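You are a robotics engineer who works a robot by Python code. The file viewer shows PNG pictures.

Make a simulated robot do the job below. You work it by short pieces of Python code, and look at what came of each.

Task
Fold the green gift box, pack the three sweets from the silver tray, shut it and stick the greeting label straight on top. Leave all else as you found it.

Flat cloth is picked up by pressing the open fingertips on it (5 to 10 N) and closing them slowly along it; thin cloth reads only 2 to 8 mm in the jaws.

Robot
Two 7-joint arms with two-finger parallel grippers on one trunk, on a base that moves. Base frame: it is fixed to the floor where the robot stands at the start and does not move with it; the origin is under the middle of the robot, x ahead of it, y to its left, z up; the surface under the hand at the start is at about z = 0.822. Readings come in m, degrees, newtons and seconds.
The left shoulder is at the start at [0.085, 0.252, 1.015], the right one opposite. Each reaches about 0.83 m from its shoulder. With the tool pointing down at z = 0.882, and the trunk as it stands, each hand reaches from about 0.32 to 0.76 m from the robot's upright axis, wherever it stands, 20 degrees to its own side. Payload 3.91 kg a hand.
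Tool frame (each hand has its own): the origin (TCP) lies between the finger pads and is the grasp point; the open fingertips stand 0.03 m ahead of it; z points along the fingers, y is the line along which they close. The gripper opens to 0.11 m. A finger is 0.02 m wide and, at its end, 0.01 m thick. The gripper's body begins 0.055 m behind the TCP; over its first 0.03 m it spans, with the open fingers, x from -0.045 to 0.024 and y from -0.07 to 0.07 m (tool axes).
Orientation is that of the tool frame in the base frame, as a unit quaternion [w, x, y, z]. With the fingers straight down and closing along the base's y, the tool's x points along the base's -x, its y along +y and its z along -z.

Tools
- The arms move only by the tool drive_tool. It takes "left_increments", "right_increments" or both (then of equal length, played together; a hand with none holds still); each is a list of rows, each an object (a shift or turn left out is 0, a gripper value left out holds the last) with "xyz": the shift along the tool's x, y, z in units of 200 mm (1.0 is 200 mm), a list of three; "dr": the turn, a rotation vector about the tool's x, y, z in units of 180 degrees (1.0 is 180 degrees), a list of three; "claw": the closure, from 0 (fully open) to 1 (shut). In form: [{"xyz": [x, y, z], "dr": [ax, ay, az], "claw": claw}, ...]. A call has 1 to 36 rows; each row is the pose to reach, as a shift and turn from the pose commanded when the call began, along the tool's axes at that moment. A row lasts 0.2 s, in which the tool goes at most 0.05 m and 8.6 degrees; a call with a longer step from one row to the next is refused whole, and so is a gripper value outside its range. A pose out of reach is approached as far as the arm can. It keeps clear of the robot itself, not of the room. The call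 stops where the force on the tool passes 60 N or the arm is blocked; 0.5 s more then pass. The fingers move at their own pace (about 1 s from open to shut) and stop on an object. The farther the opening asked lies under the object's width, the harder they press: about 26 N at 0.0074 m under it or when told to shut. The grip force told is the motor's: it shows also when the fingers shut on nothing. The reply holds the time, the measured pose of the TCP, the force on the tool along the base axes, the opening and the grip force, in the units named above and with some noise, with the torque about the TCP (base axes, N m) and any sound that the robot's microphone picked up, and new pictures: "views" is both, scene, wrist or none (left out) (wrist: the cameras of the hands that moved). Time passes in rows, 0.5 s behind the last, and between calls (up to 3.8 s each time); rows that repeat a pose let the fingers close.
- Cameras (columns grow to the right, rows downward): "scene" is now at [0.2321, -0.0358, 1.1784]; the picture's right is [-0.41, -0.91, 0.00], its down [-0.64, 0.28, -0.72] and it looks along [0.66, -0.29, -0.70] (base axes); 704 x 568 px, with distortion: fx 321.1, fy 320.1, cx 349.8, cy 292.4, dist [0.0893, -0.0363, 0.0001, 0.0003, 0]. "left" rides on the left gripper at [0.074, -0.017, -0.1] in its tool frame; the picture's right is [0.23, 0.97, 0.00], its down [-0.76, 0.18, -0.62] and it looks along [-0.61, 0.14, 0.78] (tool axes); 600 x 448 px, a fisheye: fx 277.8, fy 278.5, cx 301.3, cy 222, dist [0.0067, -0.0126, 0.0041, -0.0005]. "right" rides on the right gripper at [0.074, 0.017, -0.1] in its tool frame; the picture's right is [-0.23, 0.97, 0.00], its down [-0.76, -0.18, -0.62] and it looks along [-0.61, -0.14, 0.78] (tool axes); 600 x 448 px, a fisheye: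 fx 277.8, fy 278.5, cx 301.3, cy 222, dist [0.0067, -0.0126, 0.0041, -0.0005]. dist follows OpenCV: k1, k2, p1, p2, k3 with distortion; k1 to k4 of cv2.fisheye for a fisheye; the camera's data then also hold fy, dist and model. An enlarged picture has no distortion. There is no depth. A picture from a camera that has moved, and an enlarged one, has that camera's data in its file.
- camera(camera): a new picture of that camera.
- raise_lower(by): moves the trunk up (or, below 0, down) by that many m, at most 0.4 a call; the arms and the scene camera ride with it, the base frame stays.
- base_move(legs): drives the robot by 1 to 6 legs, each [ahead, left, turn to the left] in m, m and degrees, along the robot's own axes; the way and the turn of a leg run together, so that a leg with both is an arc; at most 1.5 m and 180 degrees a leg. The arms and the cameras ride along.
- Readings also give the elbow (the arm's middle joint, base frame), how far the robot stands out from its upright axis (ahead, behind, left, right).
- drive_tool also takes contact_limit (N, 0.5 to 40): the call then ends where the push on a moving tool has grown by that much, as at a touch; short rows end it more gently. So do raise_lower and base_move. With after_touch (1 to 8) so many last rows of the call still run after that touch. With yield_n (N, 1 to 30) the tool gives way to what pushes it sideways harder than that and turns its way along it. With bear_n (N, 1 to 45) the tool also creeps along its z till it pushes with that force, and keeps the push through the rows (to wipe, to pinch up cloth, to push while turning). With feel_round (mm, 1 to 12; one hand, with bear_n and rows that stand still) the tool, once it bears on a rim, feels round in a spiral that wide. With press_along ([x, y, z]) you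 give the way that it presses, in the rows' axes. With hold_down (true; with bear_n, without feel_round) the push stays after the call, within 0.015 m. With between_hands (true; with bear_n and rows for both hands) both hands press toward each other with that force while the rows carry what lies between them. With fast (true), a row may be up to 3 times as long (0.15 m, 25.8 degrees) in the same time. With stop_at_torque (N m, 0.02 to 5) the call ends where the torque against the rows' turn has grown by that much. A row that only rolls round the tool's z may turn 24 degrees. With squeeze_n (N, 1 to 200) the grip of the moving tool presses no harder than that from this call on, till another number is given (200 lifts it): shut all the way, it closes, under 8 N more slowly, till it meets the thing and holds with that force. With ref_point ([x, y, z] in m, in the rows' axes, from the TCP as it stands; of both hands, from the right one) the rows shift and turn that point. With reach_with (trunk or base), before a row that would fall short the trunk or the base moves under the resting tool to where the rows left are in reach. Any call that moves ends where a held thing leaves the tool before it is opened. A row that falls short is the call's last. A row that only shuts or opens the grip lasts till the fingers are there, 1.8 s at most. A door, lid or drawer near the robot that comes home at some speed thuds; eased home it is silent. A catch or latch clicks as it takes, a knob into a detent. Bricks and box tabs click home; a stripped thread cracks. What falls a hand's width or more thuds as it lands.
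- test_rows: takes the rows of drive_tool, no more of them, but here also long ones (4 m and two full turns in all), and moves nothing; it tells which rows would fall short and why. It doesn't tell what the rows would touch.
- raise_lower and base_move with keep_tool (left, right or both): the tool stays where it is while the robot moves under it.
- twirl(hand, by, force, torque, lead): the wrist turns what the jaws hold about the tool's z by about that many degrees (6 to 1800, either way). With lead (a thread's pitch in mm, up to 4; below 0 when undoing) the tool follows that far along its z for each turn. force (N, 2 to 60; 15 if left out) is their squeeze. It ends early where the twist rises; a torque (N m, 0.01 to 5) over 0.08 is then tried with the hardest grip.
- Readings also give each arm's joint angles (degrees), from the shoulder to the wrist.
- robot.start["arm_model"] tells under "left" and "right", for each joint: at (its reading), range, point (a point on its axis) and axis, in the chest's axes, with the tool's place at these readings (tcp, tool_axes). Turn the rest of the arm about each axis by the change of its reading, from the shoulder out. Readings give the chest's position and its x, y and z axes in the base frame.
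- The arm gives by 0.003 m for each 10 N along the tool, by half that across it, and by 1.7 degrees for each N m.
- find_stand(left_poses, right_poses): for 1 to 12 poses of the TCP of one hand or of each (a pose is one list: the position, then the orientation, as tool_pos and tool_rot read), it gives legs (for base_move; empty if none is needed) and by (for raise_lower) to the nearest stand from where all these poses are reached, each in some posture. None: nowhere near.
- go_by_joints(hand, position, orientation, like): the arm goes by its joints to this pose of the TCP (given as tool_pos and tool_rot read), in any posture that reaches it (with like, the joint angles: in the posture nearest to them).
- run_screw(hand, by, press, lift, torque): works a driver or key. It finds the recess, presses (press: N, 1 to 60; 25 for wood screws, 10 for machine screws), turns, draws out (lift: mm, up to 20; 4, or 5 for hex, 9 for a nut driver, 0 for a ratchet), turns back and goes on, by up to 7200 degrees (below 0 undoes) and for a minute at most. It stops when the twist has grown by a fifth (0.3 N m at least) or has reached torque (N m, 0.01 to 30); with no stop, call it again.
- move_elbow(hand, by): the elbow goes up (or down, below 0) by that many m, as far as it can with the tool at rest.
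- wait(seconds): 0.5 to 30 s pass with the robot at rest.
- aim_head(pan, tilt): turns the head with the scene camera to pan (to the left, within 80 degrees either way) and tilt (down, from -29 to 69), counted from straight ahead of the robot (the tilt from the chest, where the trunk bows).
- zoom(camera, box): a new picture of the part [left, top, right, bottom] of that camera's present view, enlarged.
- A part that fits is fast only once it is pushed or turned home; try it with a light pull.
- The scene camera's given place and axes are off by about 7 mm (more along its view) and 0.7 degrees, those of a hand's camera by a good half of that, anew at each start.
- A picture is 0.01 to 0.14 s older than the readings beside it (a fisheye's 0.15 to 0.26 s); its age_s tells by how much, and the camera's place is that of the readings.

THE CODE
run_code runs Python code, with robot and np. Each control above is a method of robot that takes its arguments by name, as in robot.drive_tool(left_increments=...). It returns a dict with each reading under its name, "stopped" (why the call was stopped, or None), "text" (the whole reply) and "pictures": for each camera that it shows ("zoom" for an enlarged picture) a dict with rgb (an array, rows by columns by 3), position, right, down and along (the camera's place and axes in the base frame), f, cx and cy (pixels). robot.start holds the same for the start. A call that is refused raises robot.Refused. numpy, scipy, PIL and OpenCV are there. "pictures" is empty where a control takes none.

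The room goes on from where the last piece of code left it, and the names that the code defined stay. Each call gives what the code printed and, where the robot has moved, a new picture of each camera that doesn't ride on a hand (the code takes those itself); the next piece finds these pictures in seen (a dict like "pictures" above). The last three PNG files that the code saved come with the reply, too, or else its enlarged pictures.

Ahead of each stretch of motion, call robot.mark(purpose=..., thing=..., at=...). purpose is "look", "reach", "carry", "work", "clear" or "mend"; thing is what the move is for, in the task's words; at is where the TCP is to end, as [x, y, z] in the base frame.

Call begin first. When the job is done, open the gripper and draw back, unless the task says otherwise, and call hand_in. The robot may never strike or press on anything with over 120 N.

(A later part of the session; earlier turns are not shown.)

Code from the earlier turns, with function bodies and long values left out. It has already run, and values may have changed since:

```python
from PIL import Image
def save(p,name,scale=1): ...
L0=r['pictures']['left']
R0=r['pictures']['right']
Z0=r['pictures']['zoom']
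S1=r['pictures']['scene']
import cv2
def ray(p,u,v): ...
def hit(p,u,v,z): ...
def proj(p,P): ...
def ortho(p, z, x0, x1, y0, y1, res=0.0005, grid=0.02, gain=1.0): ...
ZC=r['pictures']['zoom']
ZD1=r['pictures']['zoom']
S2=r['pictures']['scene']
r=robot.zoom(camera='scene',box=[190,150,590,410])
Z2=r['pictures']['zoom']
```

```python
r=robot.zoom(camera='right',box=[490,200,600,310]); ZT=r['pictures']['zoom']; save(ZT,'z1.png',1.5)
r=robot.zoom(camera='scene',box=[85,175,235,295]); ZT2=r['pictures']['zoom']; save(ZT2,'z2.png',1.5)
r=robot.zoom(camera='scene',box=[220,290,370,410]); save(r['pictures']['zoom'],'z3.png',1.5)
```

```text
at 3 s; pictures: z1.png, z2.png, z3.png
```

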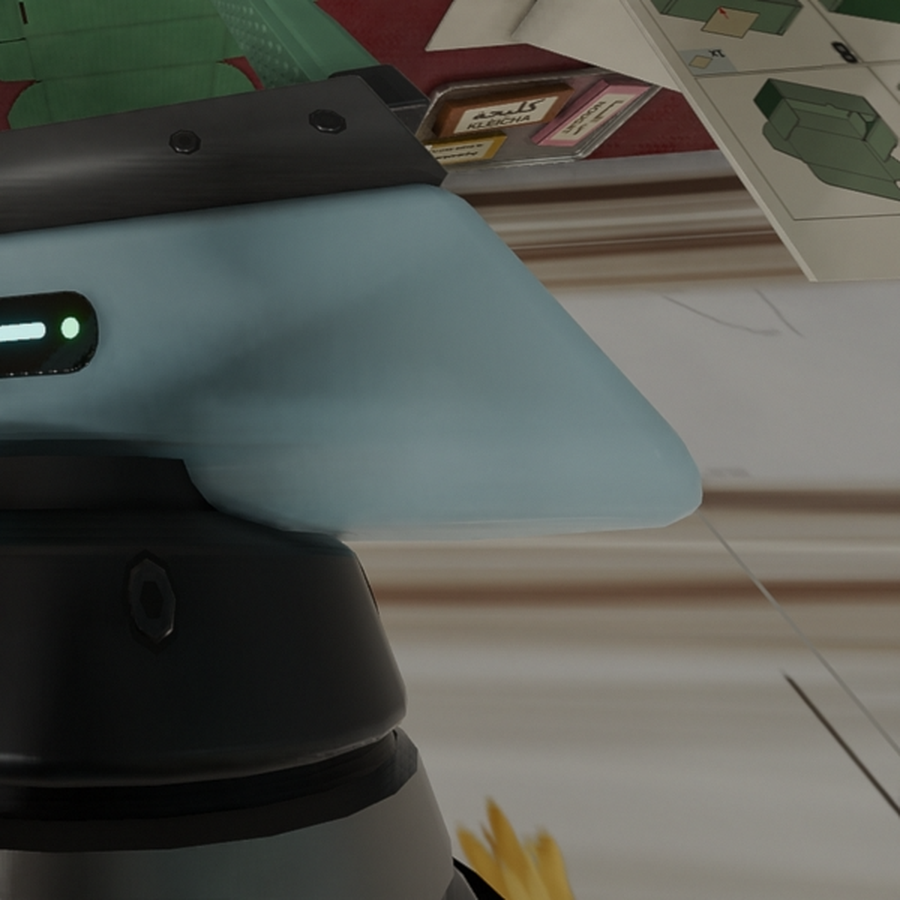

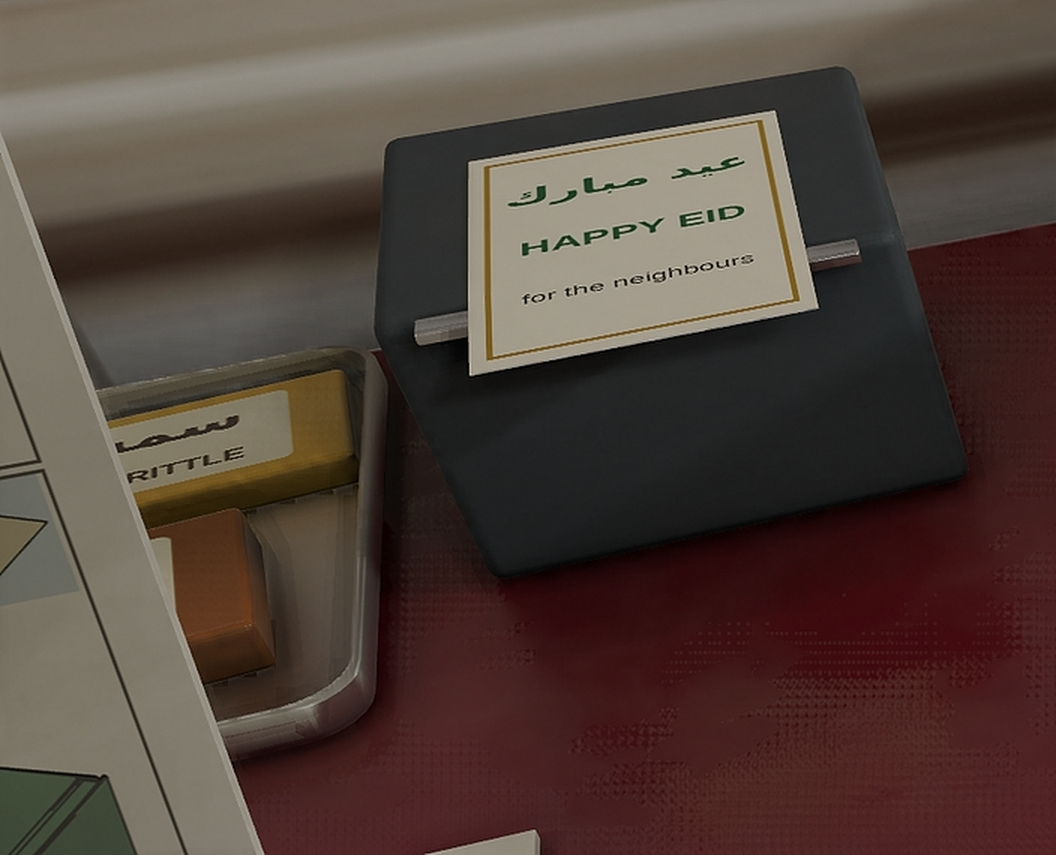

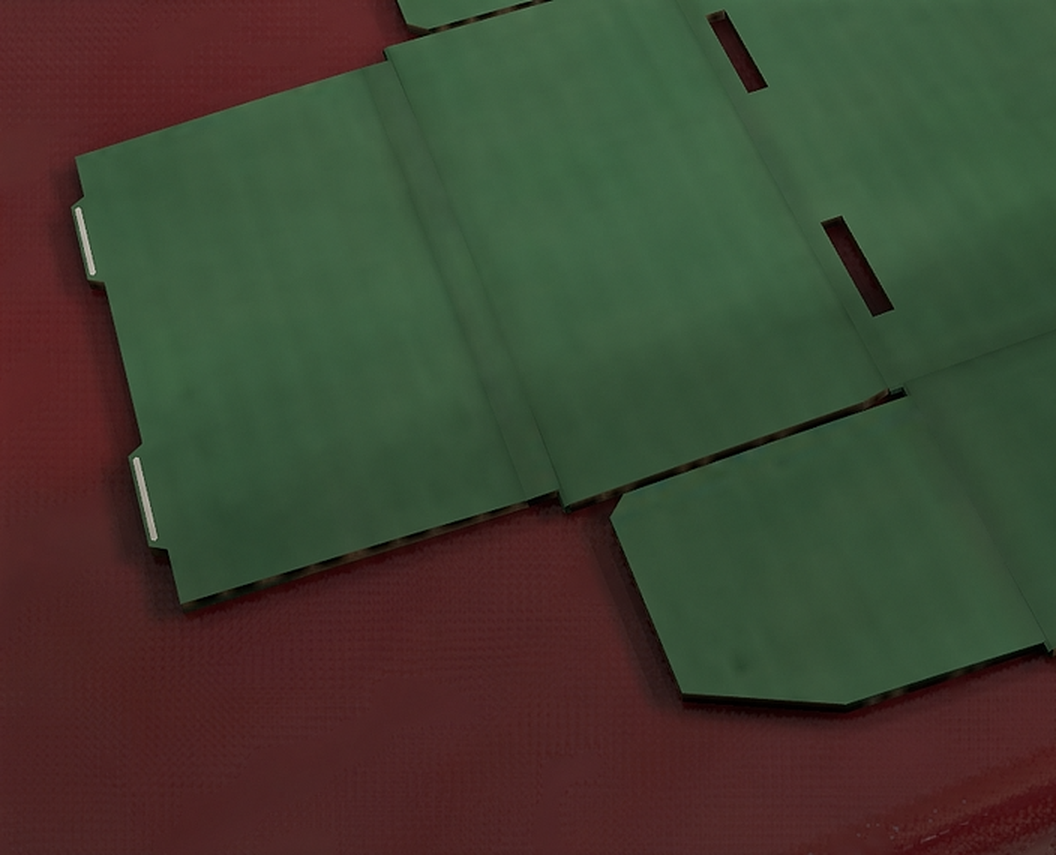

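```python
# sharp tiles of the blank from the three standing cameras first
def tiles(cam,boxes):
    out=[]
    for b in boxes:
        out.append(robot.zoom(camera=cam,box=b)['pictures']['zoom'])
    return out
TS=tiles('scene',[[220,290,370,410],[340,270,490,390],[420,215,570,335],[250,190,400,310],[340,180,490,300]])
TR=tiles('right',[[160,55,310,205],[270,45,420,195],[380,55,530,205],[200,150,350,300],[330,150,480,300]])
TL=tiles('left',[[10,35,130,155],[90,35,210,155],[0,110,120,230],[70,110,190,230],[10,160,130,280]])
for t in TS+TR+TL: print(t['rgb'].shape,t['f'],t['cx'],t['cy'],t['along'])
robot.mark(purpose="look", thing="room beside the counter", at=[0.4247,-0.3439,1.0765])
r=robot.aim_head(pan=-65,tilt=45); S3=r['pictures']['scene']; save(S3,'s3.png',1.5)
```

```text
(570, 704, 3) 1524.3 608.1 13.5 [ 0.6445 -0.371  -0.6686]
(570, 704, 3) 1530.1 46.5 106.8 [ 0.6445 -0.371  -0.6686]
(570, 704, 3) 1531.0 -322.2 367.0 [ 0.6445 -0.371  -0.6686]
(570, 704, 3) 1516.1 467.5 483.5 [ 0.6445 -0.371  -0.6686]
(570, 704, 3) 1529.3 46.5 532.4 [ 0.6445 -0.371  -0.6686]
(600, 600, 3) 853.9 561.1 652.1 [ 0.6079 -0.1421 -0.7812]
(600, 600, 3) 857.4 126.2 683.7 [ 0.6079 -0.1421 -0.7812]
(600, 600, 3) 583.6 -170.0 598.4 [ 0.6079 -0.1421 -0.7812]
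(600, 600, 3) 1037.2 408.8 287.1 [ 0.6079 -0.1421 -0.7812]
(600, 600, 3) 894.7 -92.7 287.7 [ 0.6079 -0.1421 -0.7812]
(600, 600, 3) 322.2 690.9 690.9 [ 0.6062  0.1426 -0.7824]
(600, 600, 3) 693.4 840.8 759.3 [ 0.6062  0.1426 -0.7824]
(600, 600, 3) 273.3 585.9 585.9 [ 0.6062  0.1426 -0.7824]
(600, 600, 3) 776.1 928.3 509.3 [ 0.6062  0.1426 -0.7824]
(600, 600, 3) 543.4 984.4 307.0 [ 0.6062  0.1426 -0.7824]
at 4 s; pictures: scene, s3.png
```

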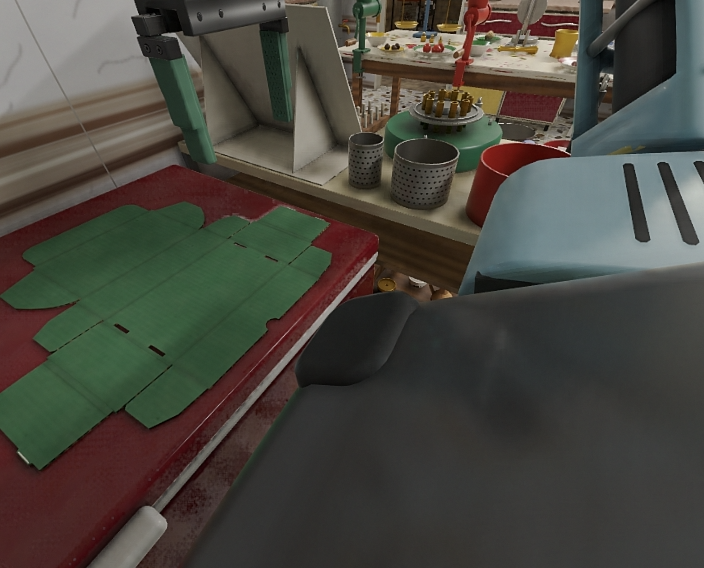

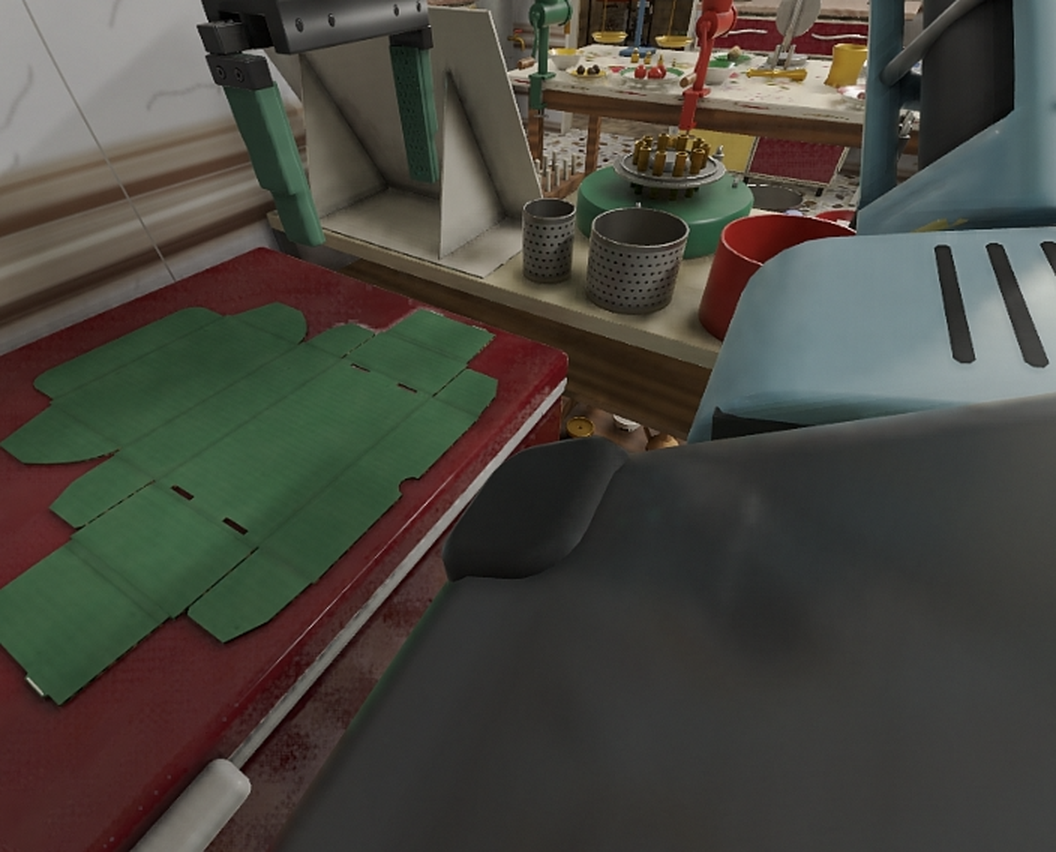

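```python
def mosaic(tl,z,x0,x1,y0,y1,res,gain=1.0,base=None):
    xs=x1-np.arange(int(round((x1-x0)/res)))*res; ys=y1-np.arange(int(round((y1-y0)/res)))*res
    X,Y=np.meshgrid(xs,ys,indexing='ij'); P=np.stack([X.ravel(),Y.ravel(),np.full(X.size,z)],1)
    out=np.zeros(X.shape+(3,)); best=np.full(X.shape,-1e9)
    for i,p in enumerate(([base] if base is not None else [])+list(tl)):
        uv=proj(p,P).reshape(X.shape+(2,)).astype(np.float32); h,w=p['rgb'].shape[:2]
        m=np.minimum(np.minimum(uv[...,0],w-1-uv[...,0]),np.minimum(uv[...,1],h-1-uv[...,1]))
        if base is not None and i==0: m=np.where(m>0,0.01,-1)
        im=cv2.remap(np.ascontiguousarray(p['rgb']),uv[...,0],uv[...,1],cv2.INTER_CUBIC)
        s=(m>best)&(m>0); out[s]=im[s]; best[s]=m[s]
    return np.clip(out*gain,0,255).astype(np.uint8)
RES=0.00025
MS=mosaic(TS,0.825,0.36,0.90,-0.60,-0.02,RES,1.4,Z2)
MR=mosaic(TR,0.825,0.36,0.90,-0.60,-0.02,RES,1.5,R0)
ML=mosaic(TL,0.825,0.36,0.90,-0.60,-0.02,RES,2.0,L0)
def m2w(c,r_): return np.array([0.90-r_*RES,-0.02-c*RES,0.825])
def w2m(x,y): return ((-0.02-y)/RES,(0.90-x)/RES)
pts={'LIf':(0.501,-0.049),'LIb':(0.626,-0.061),'LOf':(0.487,-0.118),'LOb':(0.626,-0.133),'sLF':(0.513,-0.194),'sLB':(0.585,-0.202),'sRF':(0.49,-0.412),'sRB':(0.562,-0.42),
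'RIf':(0.449,-0.552),'RIb':(0.573,-0.566),'eLF1':(0.44,-0.12),'eRF1':(0.404,-0.47),'FL':(0.415,-0.18),'eLB1':(0.672,-0.144),'eRB1':(0.638,-0.498),'dL':(0.795,-0.172),'dR':(0.762,-0.496),'lidL':(0.815,-0.233),'lidR':(0.794,-0.44),'notch':(0.41,-0.292)}
def montage(names,fn):
    rows=[]
    for M in (MS,MR,ML):
        row=[]
        for n in names:
            c,r_=w2m(*pts[n]); c=int(c);r_=int(r_)
            Mp=cv2.copyMakeBorder(M,100,100,100,100,0)
            t=Mp[r_+100-60:r_+100+60,c+100-60:c+100+60].copy(); t=cv2.resize(t,(180,180),interpolation=cv2.INTER_CUBIC)
            cv2.putText(t,n,(2,12),0,0.4,(255,255,0),1); t[90,85:96]=255; t[85:96,90]=255; t[0]=0;t[:,0]=0
            row.append(t)
        rows.append(np.hstack(row))
    Image.fromarray(np.vstack(rows)).save(fn)
N=list(pts)
montage(N[:7],'m1.png');montage(N[7:14],'m2.png');montage(N[14:],'m3.png')
```

```text
at 4 s; pictures: m1.png, m2.png, m3.png
```

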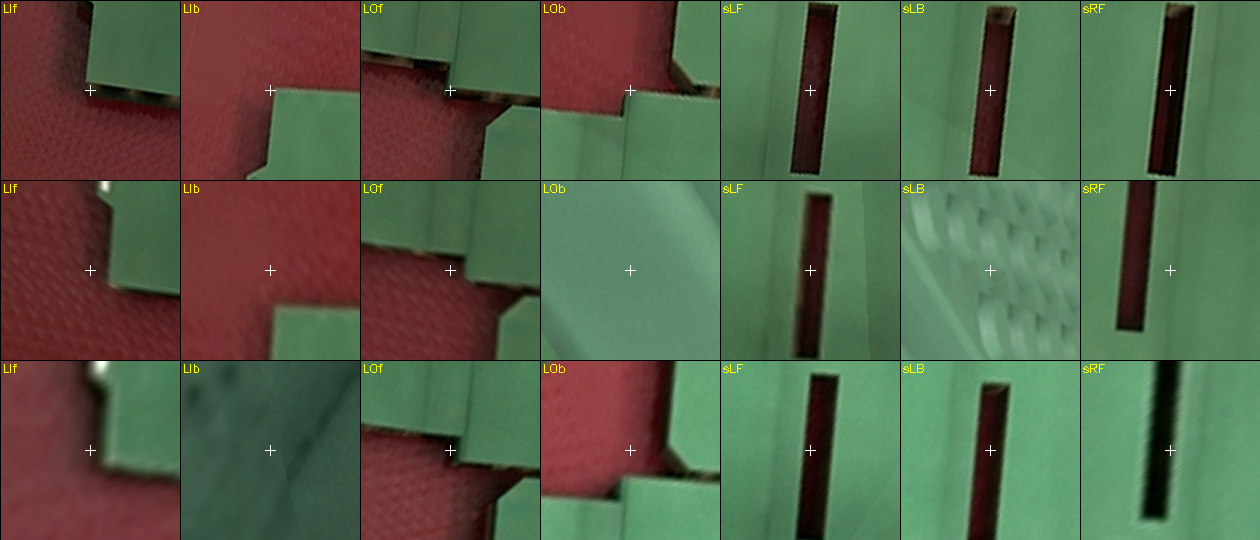

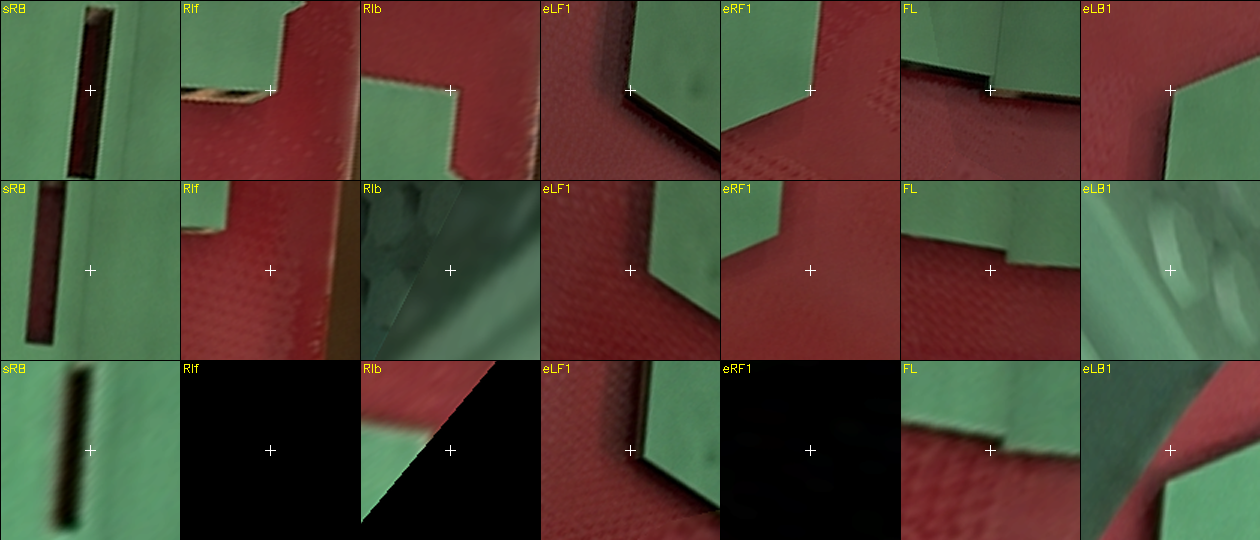

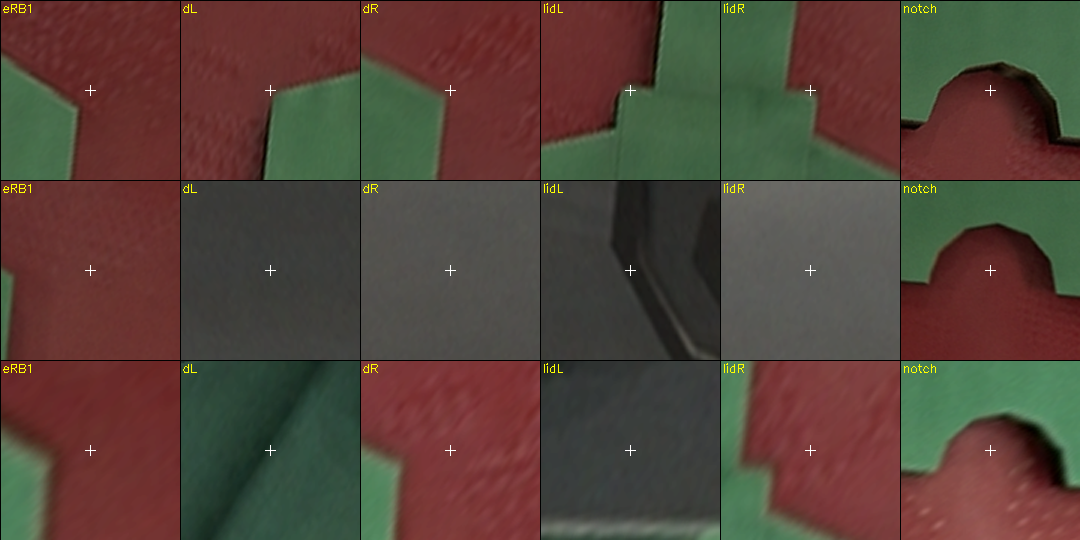

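```python
from scipy.optimize import least_squares
from scipy.spatial.transform import Rotation as Rot, Slerp
picks={ # name:(tile,{cam:(px,py)})
'LIf':('LIf',{'S':(87,81),'R':(109,106),'L':(105,107)}),
'LIb':('LIb',{'S':(95,89),'R':(95,126)}),
'LOf':('LOf',{'S':(90,89),'R':(106,101),'L':(97,101)}),
'LOb':('LOb',{'S':(86,92),'L':(81,116)}),
'sLFf':('sLF',{'S':(85,174),'R':(85,178)}),
'sLFb':('sLF',{'S':(103,3),'R':(99,14),'L':(104,15)}),
'sLBb':('sLB',{'S':(101,7),'L':(96,23)}),
'sRFf':('sRF',{'S':(82,175),'R':(50,150),'L':(74,159)}),
'sRBf':('sRB',{'S':(81,178),'R':(39,164),'L':(66,169)}),
'sRBb':('sRB',{'S':(98,7),'L':(79,7)}),
'RIf':('RIf',{'S':(96,90),'R':(45,49)}),
'eLF1':('eLF1',{'S':(88,91),'R':(109,91),'L':(104,96)}),
'eRF1':('eRF1',{'S':(91,96),'R':(59,54)}),
'FL':('FL',{'S':(90,88),'R':(105,82),'L':(103,90)}),
'eLB1':('eLB1',{'S':(94,91),'L':(87,122)}),
'eRB1':('eRB1',{'S':(78,107),'R':(13,93),'L':(50,102)}),
'dR':('dR',{'S':(86,97),'L':(43,104)}),
'lidR':('lidR',{'S':(97,95),'L':(53,108)}),
'notch':('notch',{'S':(100,63),'R':(97,44),'L':(103,54)})}
cams={'S':Z2,'R':R0,'L':L0}
def pickw(tile,px):
    c,r_=w2m(*pts[tile]); c=int(c);r_=int(r_)
    return m2w(c-60+(px[0]+0.5)/1.5-0.5, r_-60+(px[1]+0.5)/1.5-0.5)
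obs=[]
names=list(picks)
for i,n in enumerate(names):
    t,d=picks[n]
    for c,px in d.items():
        P=pickw(t,px); dd=P-cams[c]['position']; dd/=np.linalg.norm(dd)
        obs.append((i,c,dd))
ci={'S':0,'R':1,'L':2}
def res(x):
    cp=x[:18].reshape(3,6); P=x[18:].reshape(-1,3); out=[]
    for i,c,dd in obs:
        k=cp[ci[c]]; o=cams[c]['position']+k[:3]; d=Rot.from_rotvec(k[3:]).apply(dd)
        e=P[i]-o; out+=list((e-d*(e@d))/0.0003)
    sp=[0.005,0.003,0.003]; sr=np.radians([0.5,0.3,0.3])
    for j in range(3): out+=list(cp[j,:3]/sp[j])+list(cp[j,3:]/sr[j])
    zs=[P[i,2] for i,n in enumerate(names) if n[0]=='s']
    out+=[(z-np.mean(zs))/0.0001 for z in zs]+[(np.mean(zs)-0.825)/0.001]
    return np.array(out)
x0=np.concatenate([np.zeros(18)]+[pickw(picks[n][0],picks[n][1]['S']) for n in names])
sol=least_squares(res,x0); CP=sol.x[:18].reshape(3,6); PP=dict(zip(names,sol.x[18:].reshape(-1,3)))
np.set_printoptions(precision=4,suppress=True,linewidth=160)
print(sol.cost); print(CP[:,:3],np.degrees(CP[:,3:]))
cen=(PP['sLFf']+PP['sLBb']+PP['sRFf']+PP['sRBb'])/4
vv=(PP['sLFf']+PP['sLBb']-PP['sRFf']-PP['sRBb']); yaw=np.arctan2(-vv[0],vv[1]); print(cen,np.degrees(yaw))
Rb=Rot.from_euler('z',yaw).as_matrix()
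for n in names: print(n,PP[n],(Rb.T@(PP[n]-cen))*1000)
```

```text
11.14295388429463
[[ 0.0016 -0.0046 -0.0061]
 [-0.0006  0.0008  0.0026]
 [ 0.      0.0009 -0.0003]] [[ 0.1109  0.0564  0.8249]
 [ 0.239   0.3037 -0.2706]
 [ 0.234  -0.0449 -0.0331]]
[ 0.5365 -0.3016  0.825 ] -5.359992484788666
LIf [ 0.4982 -0.0486  0.8257] [-61.79   248.3149   0.6945]
LIb [ 0.6198 -0.0595  0.8258] [ 60.3201 248.8014   0.791 ]
LOf [ 0.4853 -0.1166  0.8241] [-68.2758 179.3767  -0.8428]
LOb [ 0.6219 -0.1293  0.824 ] [ 68.9834 179.5819  -1.0247]
sLFf [ 0.4975 -0.1906  0.825 ] [-49.2225 106.8855  -0.0059]
sLFb [ 0.5252 -0.193   0.825 ] [-21.4303 107.0261  -0.0047]
sLBb [ 0.5955 -0.1996  0.825 ] [ 49.2225 107.076   -0.0014]
sRFf [ 0.4777 -0.4037  0.825 ] [ -48.9513 -107.176    -0.0104]
sRBf [ 0.5479 -0.4102  0.825 ] [  21.4945 -107.088     0.0021]
sRBb [ 0.5753 -0.4125  0.825 ] [  48.9513 -106.7855    0.0176]
RIf [ 0.4527 -0.5432  0.8252] [ -60.8308 -248.3517    0.2429]
eLF1 [ 0.439  -0.1192  0.8246] [-114.0934  172.5411   -0.4236]
eRF1 [ 0.4071 -0.4634  0.8246] [-113.6673 -173.1656   -0.3867]
FL [ 0.4152 -0.179   0.8246] [-132.2021  110.6913   -0.4094]
eLB1 [ 0.6661 -0.1401  0.8253] [113.9311 172.8658   0.3343]
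eRB1 [ 0.6338 -0.4838  0.8258] [ 113.9114 -172.314     0.7646]
dR [ 0.7572 -0.482   0.8251] [ 236.5933 -158.964     0.0889]
lidR [ 0.7898 -0.4297  0.8243] [ 264.1618 -103.909    -0.7342]
notch [ 0.4161 -0.2905  0.8242] [-120.9254   -0.2361   -0.8032]
at 4 s; pictures: none, as the robot has not moved
```

```python
CORR={}
for c,nm in (('S','scene'),('R','right'),('L','left')):
    p=cams[c]; Rc=np.array([p['right'],p['down'],p['along']]).T
    k=CP[ci[c]]; CORR[nm]=(Rc.T@k[:3],Rc.T@k[3:])
def fix(p,cam):
    q=dict(p); Rc=np.array([p['right'],p['down'],p['along']]).T
    u,_,vt=np.linalg.svd(Rc); Rc=u@vt
    dp,dr=CORR[cam]; q['position']=np.array(p['position'])+Rc@dp
    R2=Rc@Rot.from_rotvec(dr).as_matrix(); q['right'],q['down'],q['along']=R2.T
    return q
def tri(*obs):
    A=np.zeros((3,3));b=np.zeros(3); rs=[]
    for p,u,v in obs:
        o,d=ray(p,u,v); M=np.eye(3)-np.outer(d,d); A+=M;b+=M@o; rs.append((o,M))
    P=np.linalg.solve(A,b); return P,[round(float(np.linalg.norm(M@(P-o))),4) for o,M in rs]
S0=robot.start['pictures']['scene']
fS0,fS1,fS2,fS3=[fix(p,'scene') for p in (S0,S1,S2,S3)]; fR0=fix(R0,'right'); fL0=fix(L0,'left')
print('card foot front right',hit(fS1,403,376,0.822),hit(fS2,160,392,0.822),hit(fL0,365/1.5,207/1.5,0.822))
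print('card foot back right',hit(fS1,437,297,0.824),hit(fS2,163,293,0.824))
print('card foot front left',hit(fS1,175,291,0.822))
fZT=fix(ZT,'right')
print('card top right',tri((fS1,465,141),(fS2,50,114),(fZT,810/1.5,281/1.5)))
fZT2=fix(ZT2,'scene'); fZD1=fix(ZD1,'scene')
print('disp front foot',hit(fZT2,497/1.5,578/1.5,0.822),hit(fZT2,968/1.5,478/1.5,0.822),hit(fZD1,183/1.5,625/1.5,0.822),hit(fZD1,750/1.5,750/1.5,0.822))
for a,b in (((470,376),(323,424)),((818,308),(734,504)),((775,111),(767,252)),((469,161),(406,190))):
    print('label',tri((fZT2,a[0]/1.5,a[1]/1.5),(fZD1,b[0]/1.5,b[1]/1.5)))
print('cup small top',tri((fS3,366,136),(fS2,638,197),(fR0,115/1.5,311/1.5)))
print('cup large top',tri((fS3,426,151),(fR0,58/1.5,205/1.5)))
print('table corner',tri((fS3,179,142),(fS2,417,159),(fS0,458,146)))
print('right card corner', tri((fS3,322,185),(fS2,548,232)))
Image.fromarray(ortho(fZT,0.84,0.7,1.0,-0.1,0.3,res=0.0004,gain=1.6)).save('o.png')
Image.fromarray(ortho(fR0,0.80,-0.1,1.0,-1.1,0.1,res=0.001,grid=0.05,gain=1.6)).save('o2.png')
```

```text
card foot front right [0.5291 0.047  0.822 ] [0.5288 0.0454 0.822 ] [0.5296 0.0458 0.822 ]
card foot back right [0.7151 0.0237 0.824 ] [0.716  0.0222 0.824 ]
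card foot front left [0.584  0.4725 0.822 ]
card top right (array([0.6805, 0.0305, 1.086 ]), [0.0022, 0.0018, 0.0012])
disp front foot [0.8328 0.0195 0.822 ] [ 0.8204 -0.0983  0.822 ] [0.829  0.0216 0.822 ] [ 0.8183 -0.0973  0.822 ]
label (array([0.8044, 0.0031, 0.8908]), [0.001, 0.001])
label (array([ 0.7951, -0.0742,  0.892 ]), [0.0009, 0.0009])
label (array([ 0.9125, -0.0852,  0.8926]), [0.001, 0.001])
label (array([ 0.9227, -0.0078,  0.8916]), [0.0012, 0.0012])
cup small top (array([ 0.4342, -0.6562,  0.9459]), [0.0044, 0.0028, 0.0035])
cup large top (array([ 0.3241, -0.6696,  0.9343]), [0.0036, 0.0036])
table corner (array([ 1.0066, -0.7121,  0.8174]), [0.0054, 0.0014, 0.004])
right card corner (array([ 0.52  , -0.6359,  0.8453]), [0.0015, 0.0015])
at 4 s; pictures: o.png, o2.png
```

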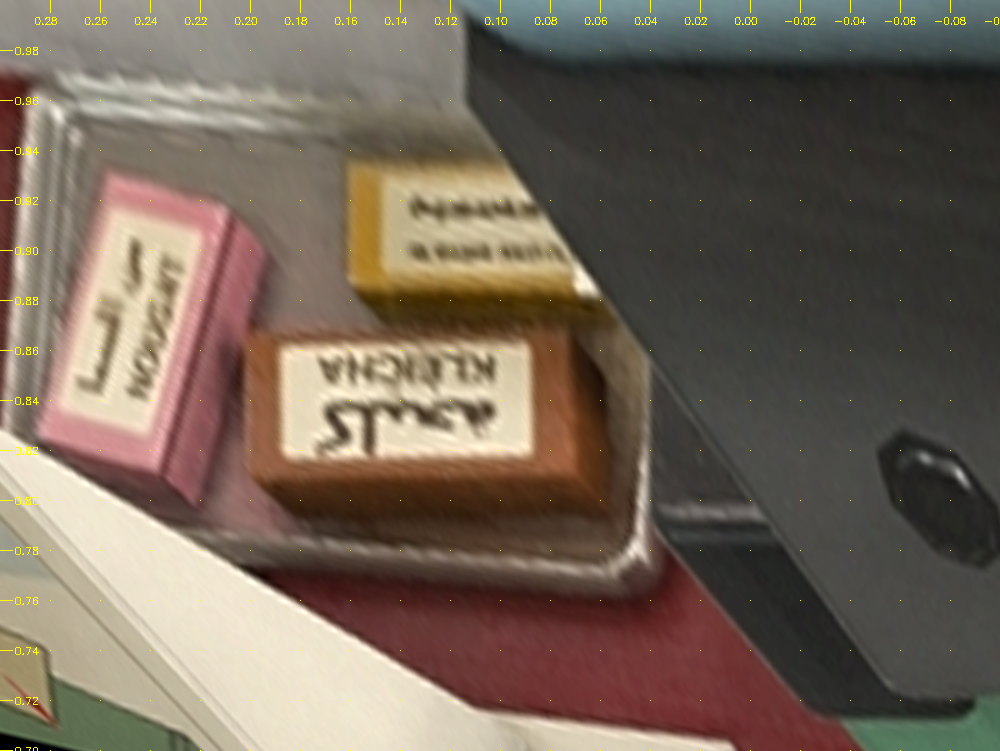

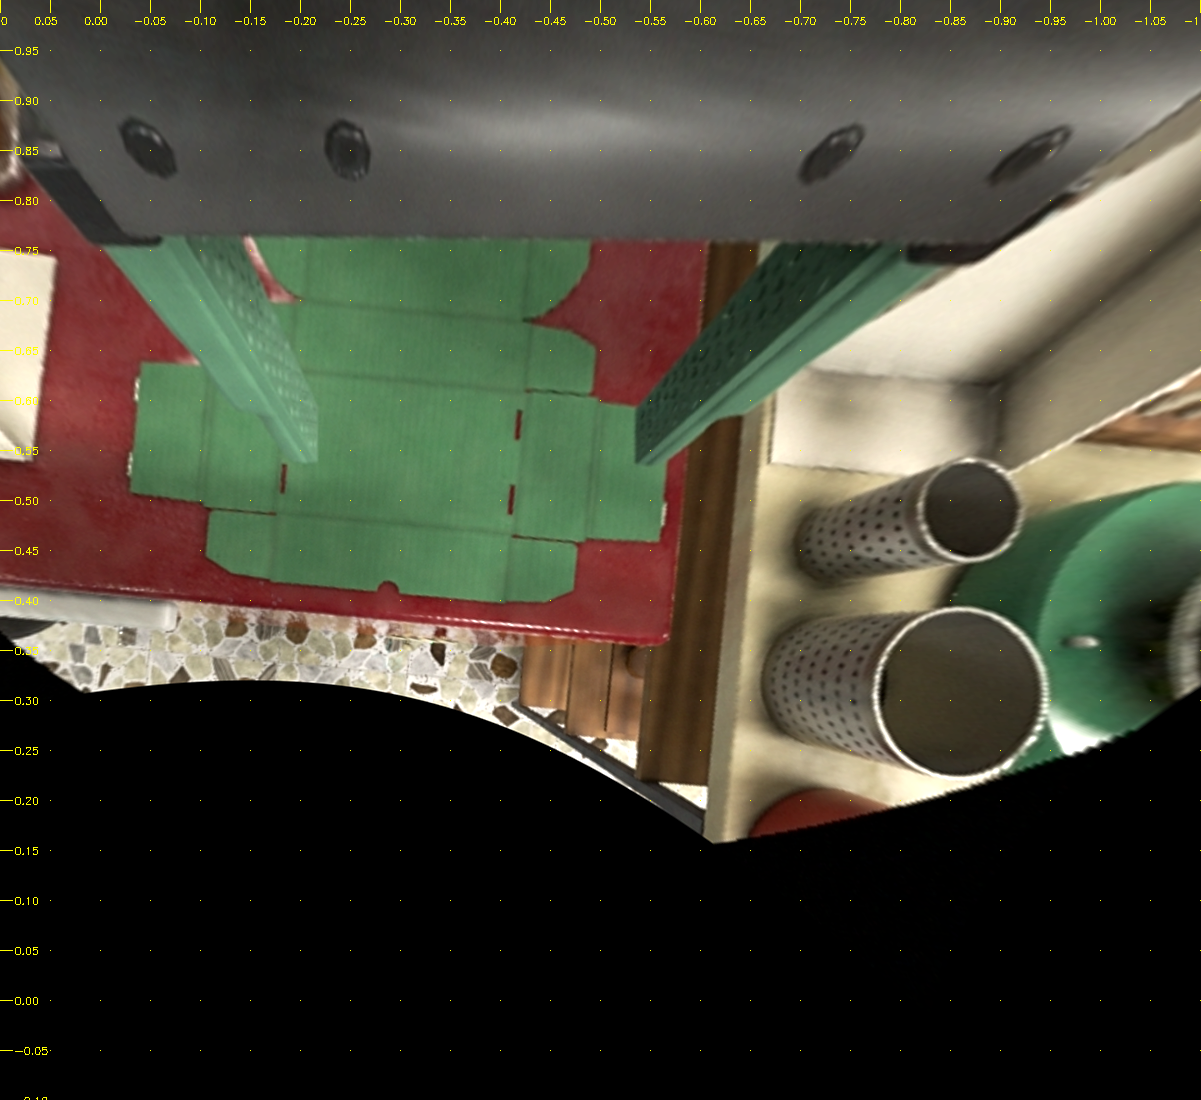

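```python
a=ortho(fR0,0.0,-0.3,0.7,-1.1,0.5,res=0.002,grid=0.1,gain=1.5); b=ortho(fL0,0.0,-0.3,0.7,-1.1,0.5,res=0.002,grid=0.1,gain=2)
Image.fromarray(np.vstack([a,b])).save('o.png')
# rectify the card's top view
src=np.float32([[243,136],[866,330],[765,731],[166,506]])/1.5
dst=np.float32([[0,0],[228,0],[228,139],[0,139]])
H=cv2.getPerspectiveTransform(src,dst)
print(cv2.perspectiveTransform(np.float32([[[485,246],[693,312],[615,639],[413,566]]])/1.5,H))
def q2R(q): return Rot.from_quat([q[1],q[2],q[3],q[0]]).as_matrix()
def R2q(R): 
    q=Rot.from_matrix(R).as_quat(); return [float(q[3]),float(q[0]),float(q[1]),float(q[2])]
down=[0,0,1,0]
for lp,rp in (([[0.55,-0.2,0.86]+down],[[0.52,-0.42,0.86]+down]),([[0.85,0.12,0.87]+down],None),([[0.88,0.24,0.87]+down],None),(None,[[0.86,-0.34,0.855]+down])):
    kw={}
    if lp: kw['left_poses']=lp
    if rp: kw['right_poses']=rp
    r=robot.find_stand(**kw); print(r['text'])
```

```text
[[[ 96.5139  11.4916]
  [171.7674  11.528 ]
  [171.9459 127.1496]
  [ 96.5693 127.7601]]]
legs: [[0.075, -0.15, 0.0]]
by: 0.0
legs: [[0.075, 0.075, 0.0], [0.0, 0.0, -60.0]]
by: 0.0
legs: [[0.075, 0.15, 0.0], [0.0, 0.0, -60.0]]
by: 0.0
legs: [[0.075, -0.225, 0.0], [0.0, 0.0, 60.0]]
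by: 0.0
at 4 s; pictures: scene, o.png
```

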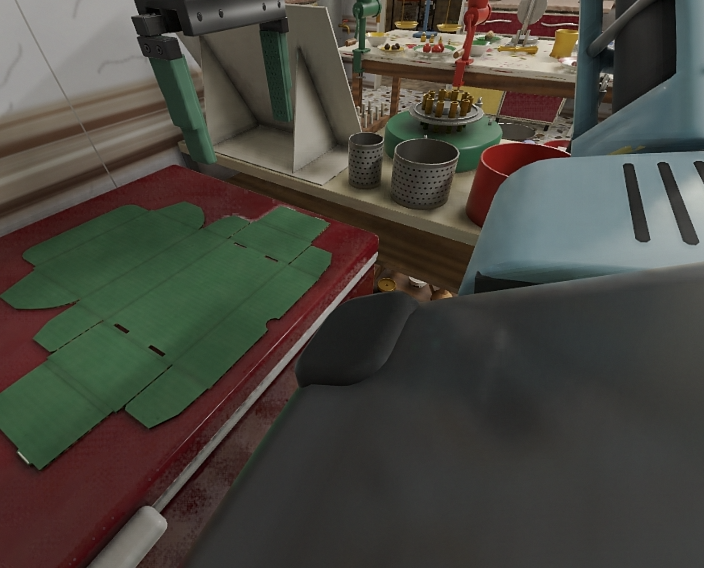

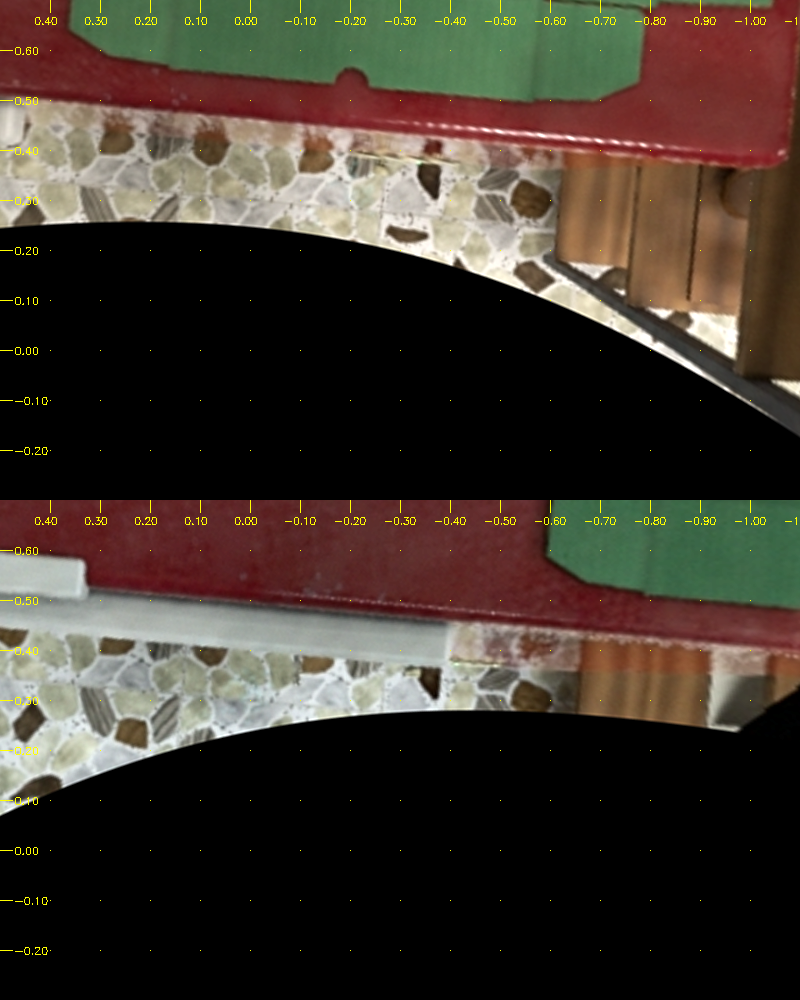

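```python
ZT0=0.822
BOX={'c':np.array([cen[0],cen[1],ZT0]),'yaw':yaw}
def Rbox(): return Rot.from_euler('z',BOX['yaw']).as_matrix()
def B(u,v,z): return BOX['c']+Rbox()@np.array([u,v,z])/1000.
def toB(P): return Rbox().T@(np.array(P)-BOX['c'])*1000
def bmosaic(tl,z,u0,u1,v0,v1,res,gain=1.0,grid=20):
    us=u1-np.arange(int(round((u1-u0)/res)))*res; vs=v1-np.arange(int(round((v1-v0)/res)))*res
    U,V=np.meshgrid(us,vs,indexing='ij'); P=BOX['c']+np.stack([U.ravel(),V.ravel(),np.full(U.size,z)],1)@Rbox().T/1000
    out=np.zeros(U.shape+(3,)); best=np.full(U.shape,-1e9)
    for i,p in enumerate(tl):
        uv=proj(p,P).reshape(U.shape+(2,)).astype(np.float32); h,w=p['rgb'].shape[:2]
        m=np.minimum(np.minimum(uv[...,0],w-1-uv[...,0]),np.minimum(uv[...,1],h-1-uv[...,1]))
        if i==0 and len(tl)>1: m=np.where(m>0,0.01,-1)
        im=cv2.remap(np.ascontiguousarray(p['rgb']),uv[...,0],uv[...,1],cv2.INTER_CUBIC)
        s=(m>best)&(m>0); out[s]=im[s]; best[s]=m[s]
    im=np.clip(out*gain,0,255).astype(np.uint8)
    if grid:
        for gu in np.arange(np.ceil(u0/grid)*grid,u1,grid):
            r_=int(round((u1-gu)/res)); cv2.line(im,(0,r_),(8,r_),(255,255,0),1); cv2.putText(im,'%d'%gu,(10,r_+4),0,0.35,(255,255,0),1)
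            for gv in np.arange(np.ceil(v0/grid)*grid,v1,grid):
                c_=int(round((v1-gv)/res))
                if 0<=r_<im.shape[0] and 0<=c_<im.shape[1]: im[r_,c_]=(255,255,0)
        for gv in np.arange(np.ceil(v0/grid)*grid,v1,grid):
            c_=int(round((v1-gv)/res)); cv2.line(im,(c_,0),(c_,8),(255,255,0),1); cv2.putText(im,'%d'%gv,(c_-12,20),0,0.33,(255,255,0),1)
    return im
fTS=[fix(t,'scene') for t in [Z2]+TS]
Image.fromarray(bmosaic(fTS,3,-170,340,-20,270,0.4,1.6)).save('o.png')
g=bmosaic(fTS,3,-170,340,-270,270,0.25,1.0,grid=0)[...,1].astype(float)
from scipy.ndimage import gaussian_filter1d as gf
from scipy.signal import find_peaks
def mins(prof,coord):
    d=gf(prof,3)-gf(prof,20); i,_=find_peaks(-d,height=0.8); return [(round(coord(k),1),round(-d[k],1)) for k in i]
print('u creases',mins(g[:,int((270-80)/.25):int((270-20)/.25)].mean(1),lambda k:340-k*.25))
for ua,ub in ((15,-15),(115,80),(-80,-115),(230,190)):
    print('v creases',ua,ub,mins(g[int((340-ua)/.25):int((340-ub)/.25)].mean(0),lambda k:270-k*.25))
r=robot.zoom(camera='scene',box=[170,90,250,175]); save(r['pictures']['zoom'],'z1.png')
for lp,rp in ((None,[[0.5,-1.2,1.2]+down]),([[0.5,-0.6,0.9]+down],[[0.5,-0.8,1.1]+down]),([[0.8,0.0,0.9]+down],[[0.8,-0.4,0.9]+down])):
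    kw={}
    if lp: kw['left_poses']=lp
    if rp: kw['right_poses']=rp
    r=robot.find_stand(**kw); print(r['text'])
```

```text
u creases [(np.float64(324.5), np.float64(11.2)), (np.float64(262.2), np.float64(4.9)), (np.float64(132.2), np.float64(5.5)), (np.float64(66.2), np.float64(6.3)), (np.float64(-41.0), np.float64(0.8)), (np.float64(-67.5), np.float64(4.5)), (np.float64(-133.8), np.float64(29.1)), (np.float64(-150.2), np.float64(4.9)), (np.float64(-160.0), np.float64(18.1))]
v creases 15 -15 [(np.float64(250.2), np.float64(26.8)), (np.float64(222.8), np.float64(1.0)), (np.float64(215.8), np.float64(1.0)), (np.float64(207.5), np.float64(0.8)), (np.float64(185.5), np.float64(6.1)), (np.float64(178.5), np.float64(3.6)), (np.float64(150.5), np.float64(1.4)), (np.float64(141.5), np.float64(0.9)), (np.float64(113.2), np.float64(6.0)), (np.float64(94.5), np.float64(1.0)), (np.float64(86.8), np.float64(1.1)), (np.float64(70.8), np.float64(2.0)), (np.float64(56.2), np.float64(1.2)), (np.float64(41.2), np.float64(1.0)), (np.float64(34.0), np.float64(1.1)), (np.float64(25.8), np.float64(0.9)), (np.float64(18.5), np.float64(1.3)), (np.float64(3.5), np.float64(0.9)), (np.float64(-5.5), np.float64(1.1)), (np.float64(-12.0), np.float64(1.2)), (np.float64(-20.5), np.float64(1.4)), (np.float64(-27.8), np.float64(1.4)), (np.float64(-35.5), np.float64(0.8)), (np.float64(-43.2), np.float64(0.8)), (np.float64(-51.0), np.float64(0.9)), (np.float64(-57.8), np.float64(1.6)), (np.float64(-74.5), np.float64(0.9)), (np.float64(-89.5), np.float64(1.2)), (np.float64(-97.2), np.float64(1.0)), (np.float64(-113.8), np.float64(5.3)), (np.float64(-126.2), np.float64(0.8)), (np.float64(-133.0), np.float64(1.4)), (np.float64(-141.2), np.float64(0.9)), (np.float64(-148.8), np.float64(1.0)), (np.float64(-164.2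), np.float64(1.2)), (np.float64(-178.8), np.float64(6.1)), (np.float64(-185.2), np.float64(3.2)), (np.float64(-207.2), np.float64(0.8)), (np.float64(-214.8), np.float64(0.9)), (np.float64(-222.2), np.float64(0.9)), (np.float64(-250.2), np.float64(20.3)), (np.float64(-258.8), np.float64(3.5)), (np.float64(-263.8), np.float64(3.0))]
v creases 115 80 [(np.float64(174.2), np.float64(28.4)), (np.float64(154.8), np.float64(1.6)), (np.float64(146.5), np.float64(1.0)), (np.float64(109.8), np.float64(4.6)), (np.float64(87.8), np.float64(1.2)), (np.float64(80.5), np.float64(0.8)), (np.float64(73.2), np.float64(0.9)), (np.float64(49.8), np.float64(0.9)), (np.float64(41.2), np.float64(1.0)), (np.float64(27.0), np.float64(1.0)), (np.float64(3.5), np.float64(1.0)), (np.float64(-3.8), np.float64(1.1)), (np.float64(-19.5), np.float64(1.6)), (np.float64(-27.8), np.float64(0.8)), (np.float64(-35.0), np.float64(1.2)), (np.float64(-51.0), np.float64(0.9)), (np.float64(-81.5), np.float64(1.1)), (np.float64(-97.0), np.float64(1.0)), (np.float64(-110.0), np.float64(5.6)), (np.float64(-174.5), np.float64(18.9)), (np.float64(-257.5), np.float64(3.1)), (np.float64(-264.5), np.float64(3.6))]
v creases -80 -115 [(np.float64(174.0), np.float64(26.0)), (np.float64(153.5), np.float64(0.8)), (np.float64(145.5), np.float64(0.9)), (np.float64(137.2), np.float64(0.9)), (np.float64(109.5), np.float64(4.4)), (np.float64(91.2), np.float64(0.8)), (np.float64(74.5), np.float64(0.8)), (np.float64(66.8), np.float64(0.9)), (np.float64(44.0), np.float64(0.8)), (np.float64(35.5), np.float64(0.9)), (np.float64(28.5), np.float64(1.0)), (np.float64(21.0), np.float64(0.9)), (np.float64(13.0), np.float64(1.2)), (np.float64(5.5), np.float64(0.9)), (np.float64(-1.8), np.float64(0.8)), (np.float64(-10.0), np.float64(0.9)),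 (np.float64(-25.0), np.float64(1.0)), (np.float64(-40.0), np.float64(1.1)), (np.float64(-72.2), np.float64(1.9)), (np.float64(-109.5), np.float64(5.8)), (np.float64(-130.2), np.float64(1.3)), (np.float64(-138.0), np.float64(1.3)), (np.float64(-152.8), np.float64(0.8)), (np.float64(-174.2), np.float64(22.5)), (np.float64(-241.5), np.float64(1.4)), (np.float64(-258.0), np.float64(5.6))]
v creases 230 190 [(np.float64(266.8), np.float64(0.8)), (np.float64(233.0), np.float64(1.4)), (np.float64(159.8), np.float64(24.9)), (np.float64(143.5), np.float64(1.0)), (np.float64(128.0), np.float64(1.0)), (np.float64(102.2), np.float64(4.8)), (np.float64(42.8), np.float64(1.1)), (np.float64(20.0), np.float64(0.9)), (np.float64(12.8), np.float64(0.9)), (np.float64(-25.8), np.float64(0.9)), (np.float64(-57.0), np.float64(1.0)), (np.float64(-64.5), np.float64(1.0)), (np.float64(-72.2), np.float64(0.9)), (np.float64(-79.8), np.float64(0.9)), (np.float64(-102.8), np.float64(4.7)), (np.float64(-117.0), np.float64(1.3)), (np.float64(-160.2), np.float64(15.4)), (np.float64(-258.0), np.float64(2.1)), (np.float64(-264.8), np.float64(3.0))]
legs: [[-0.15, -0.9, 0.0], [0.0, 0.0, 30.0]]
by: 0.2
legs: [[0.075, -0.3, 0.0], [0.0, 0.0, -30.0]]
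by: 0.1
legs: None
by: None
at 4 s; pictures: scene, o.png, z1.png
```

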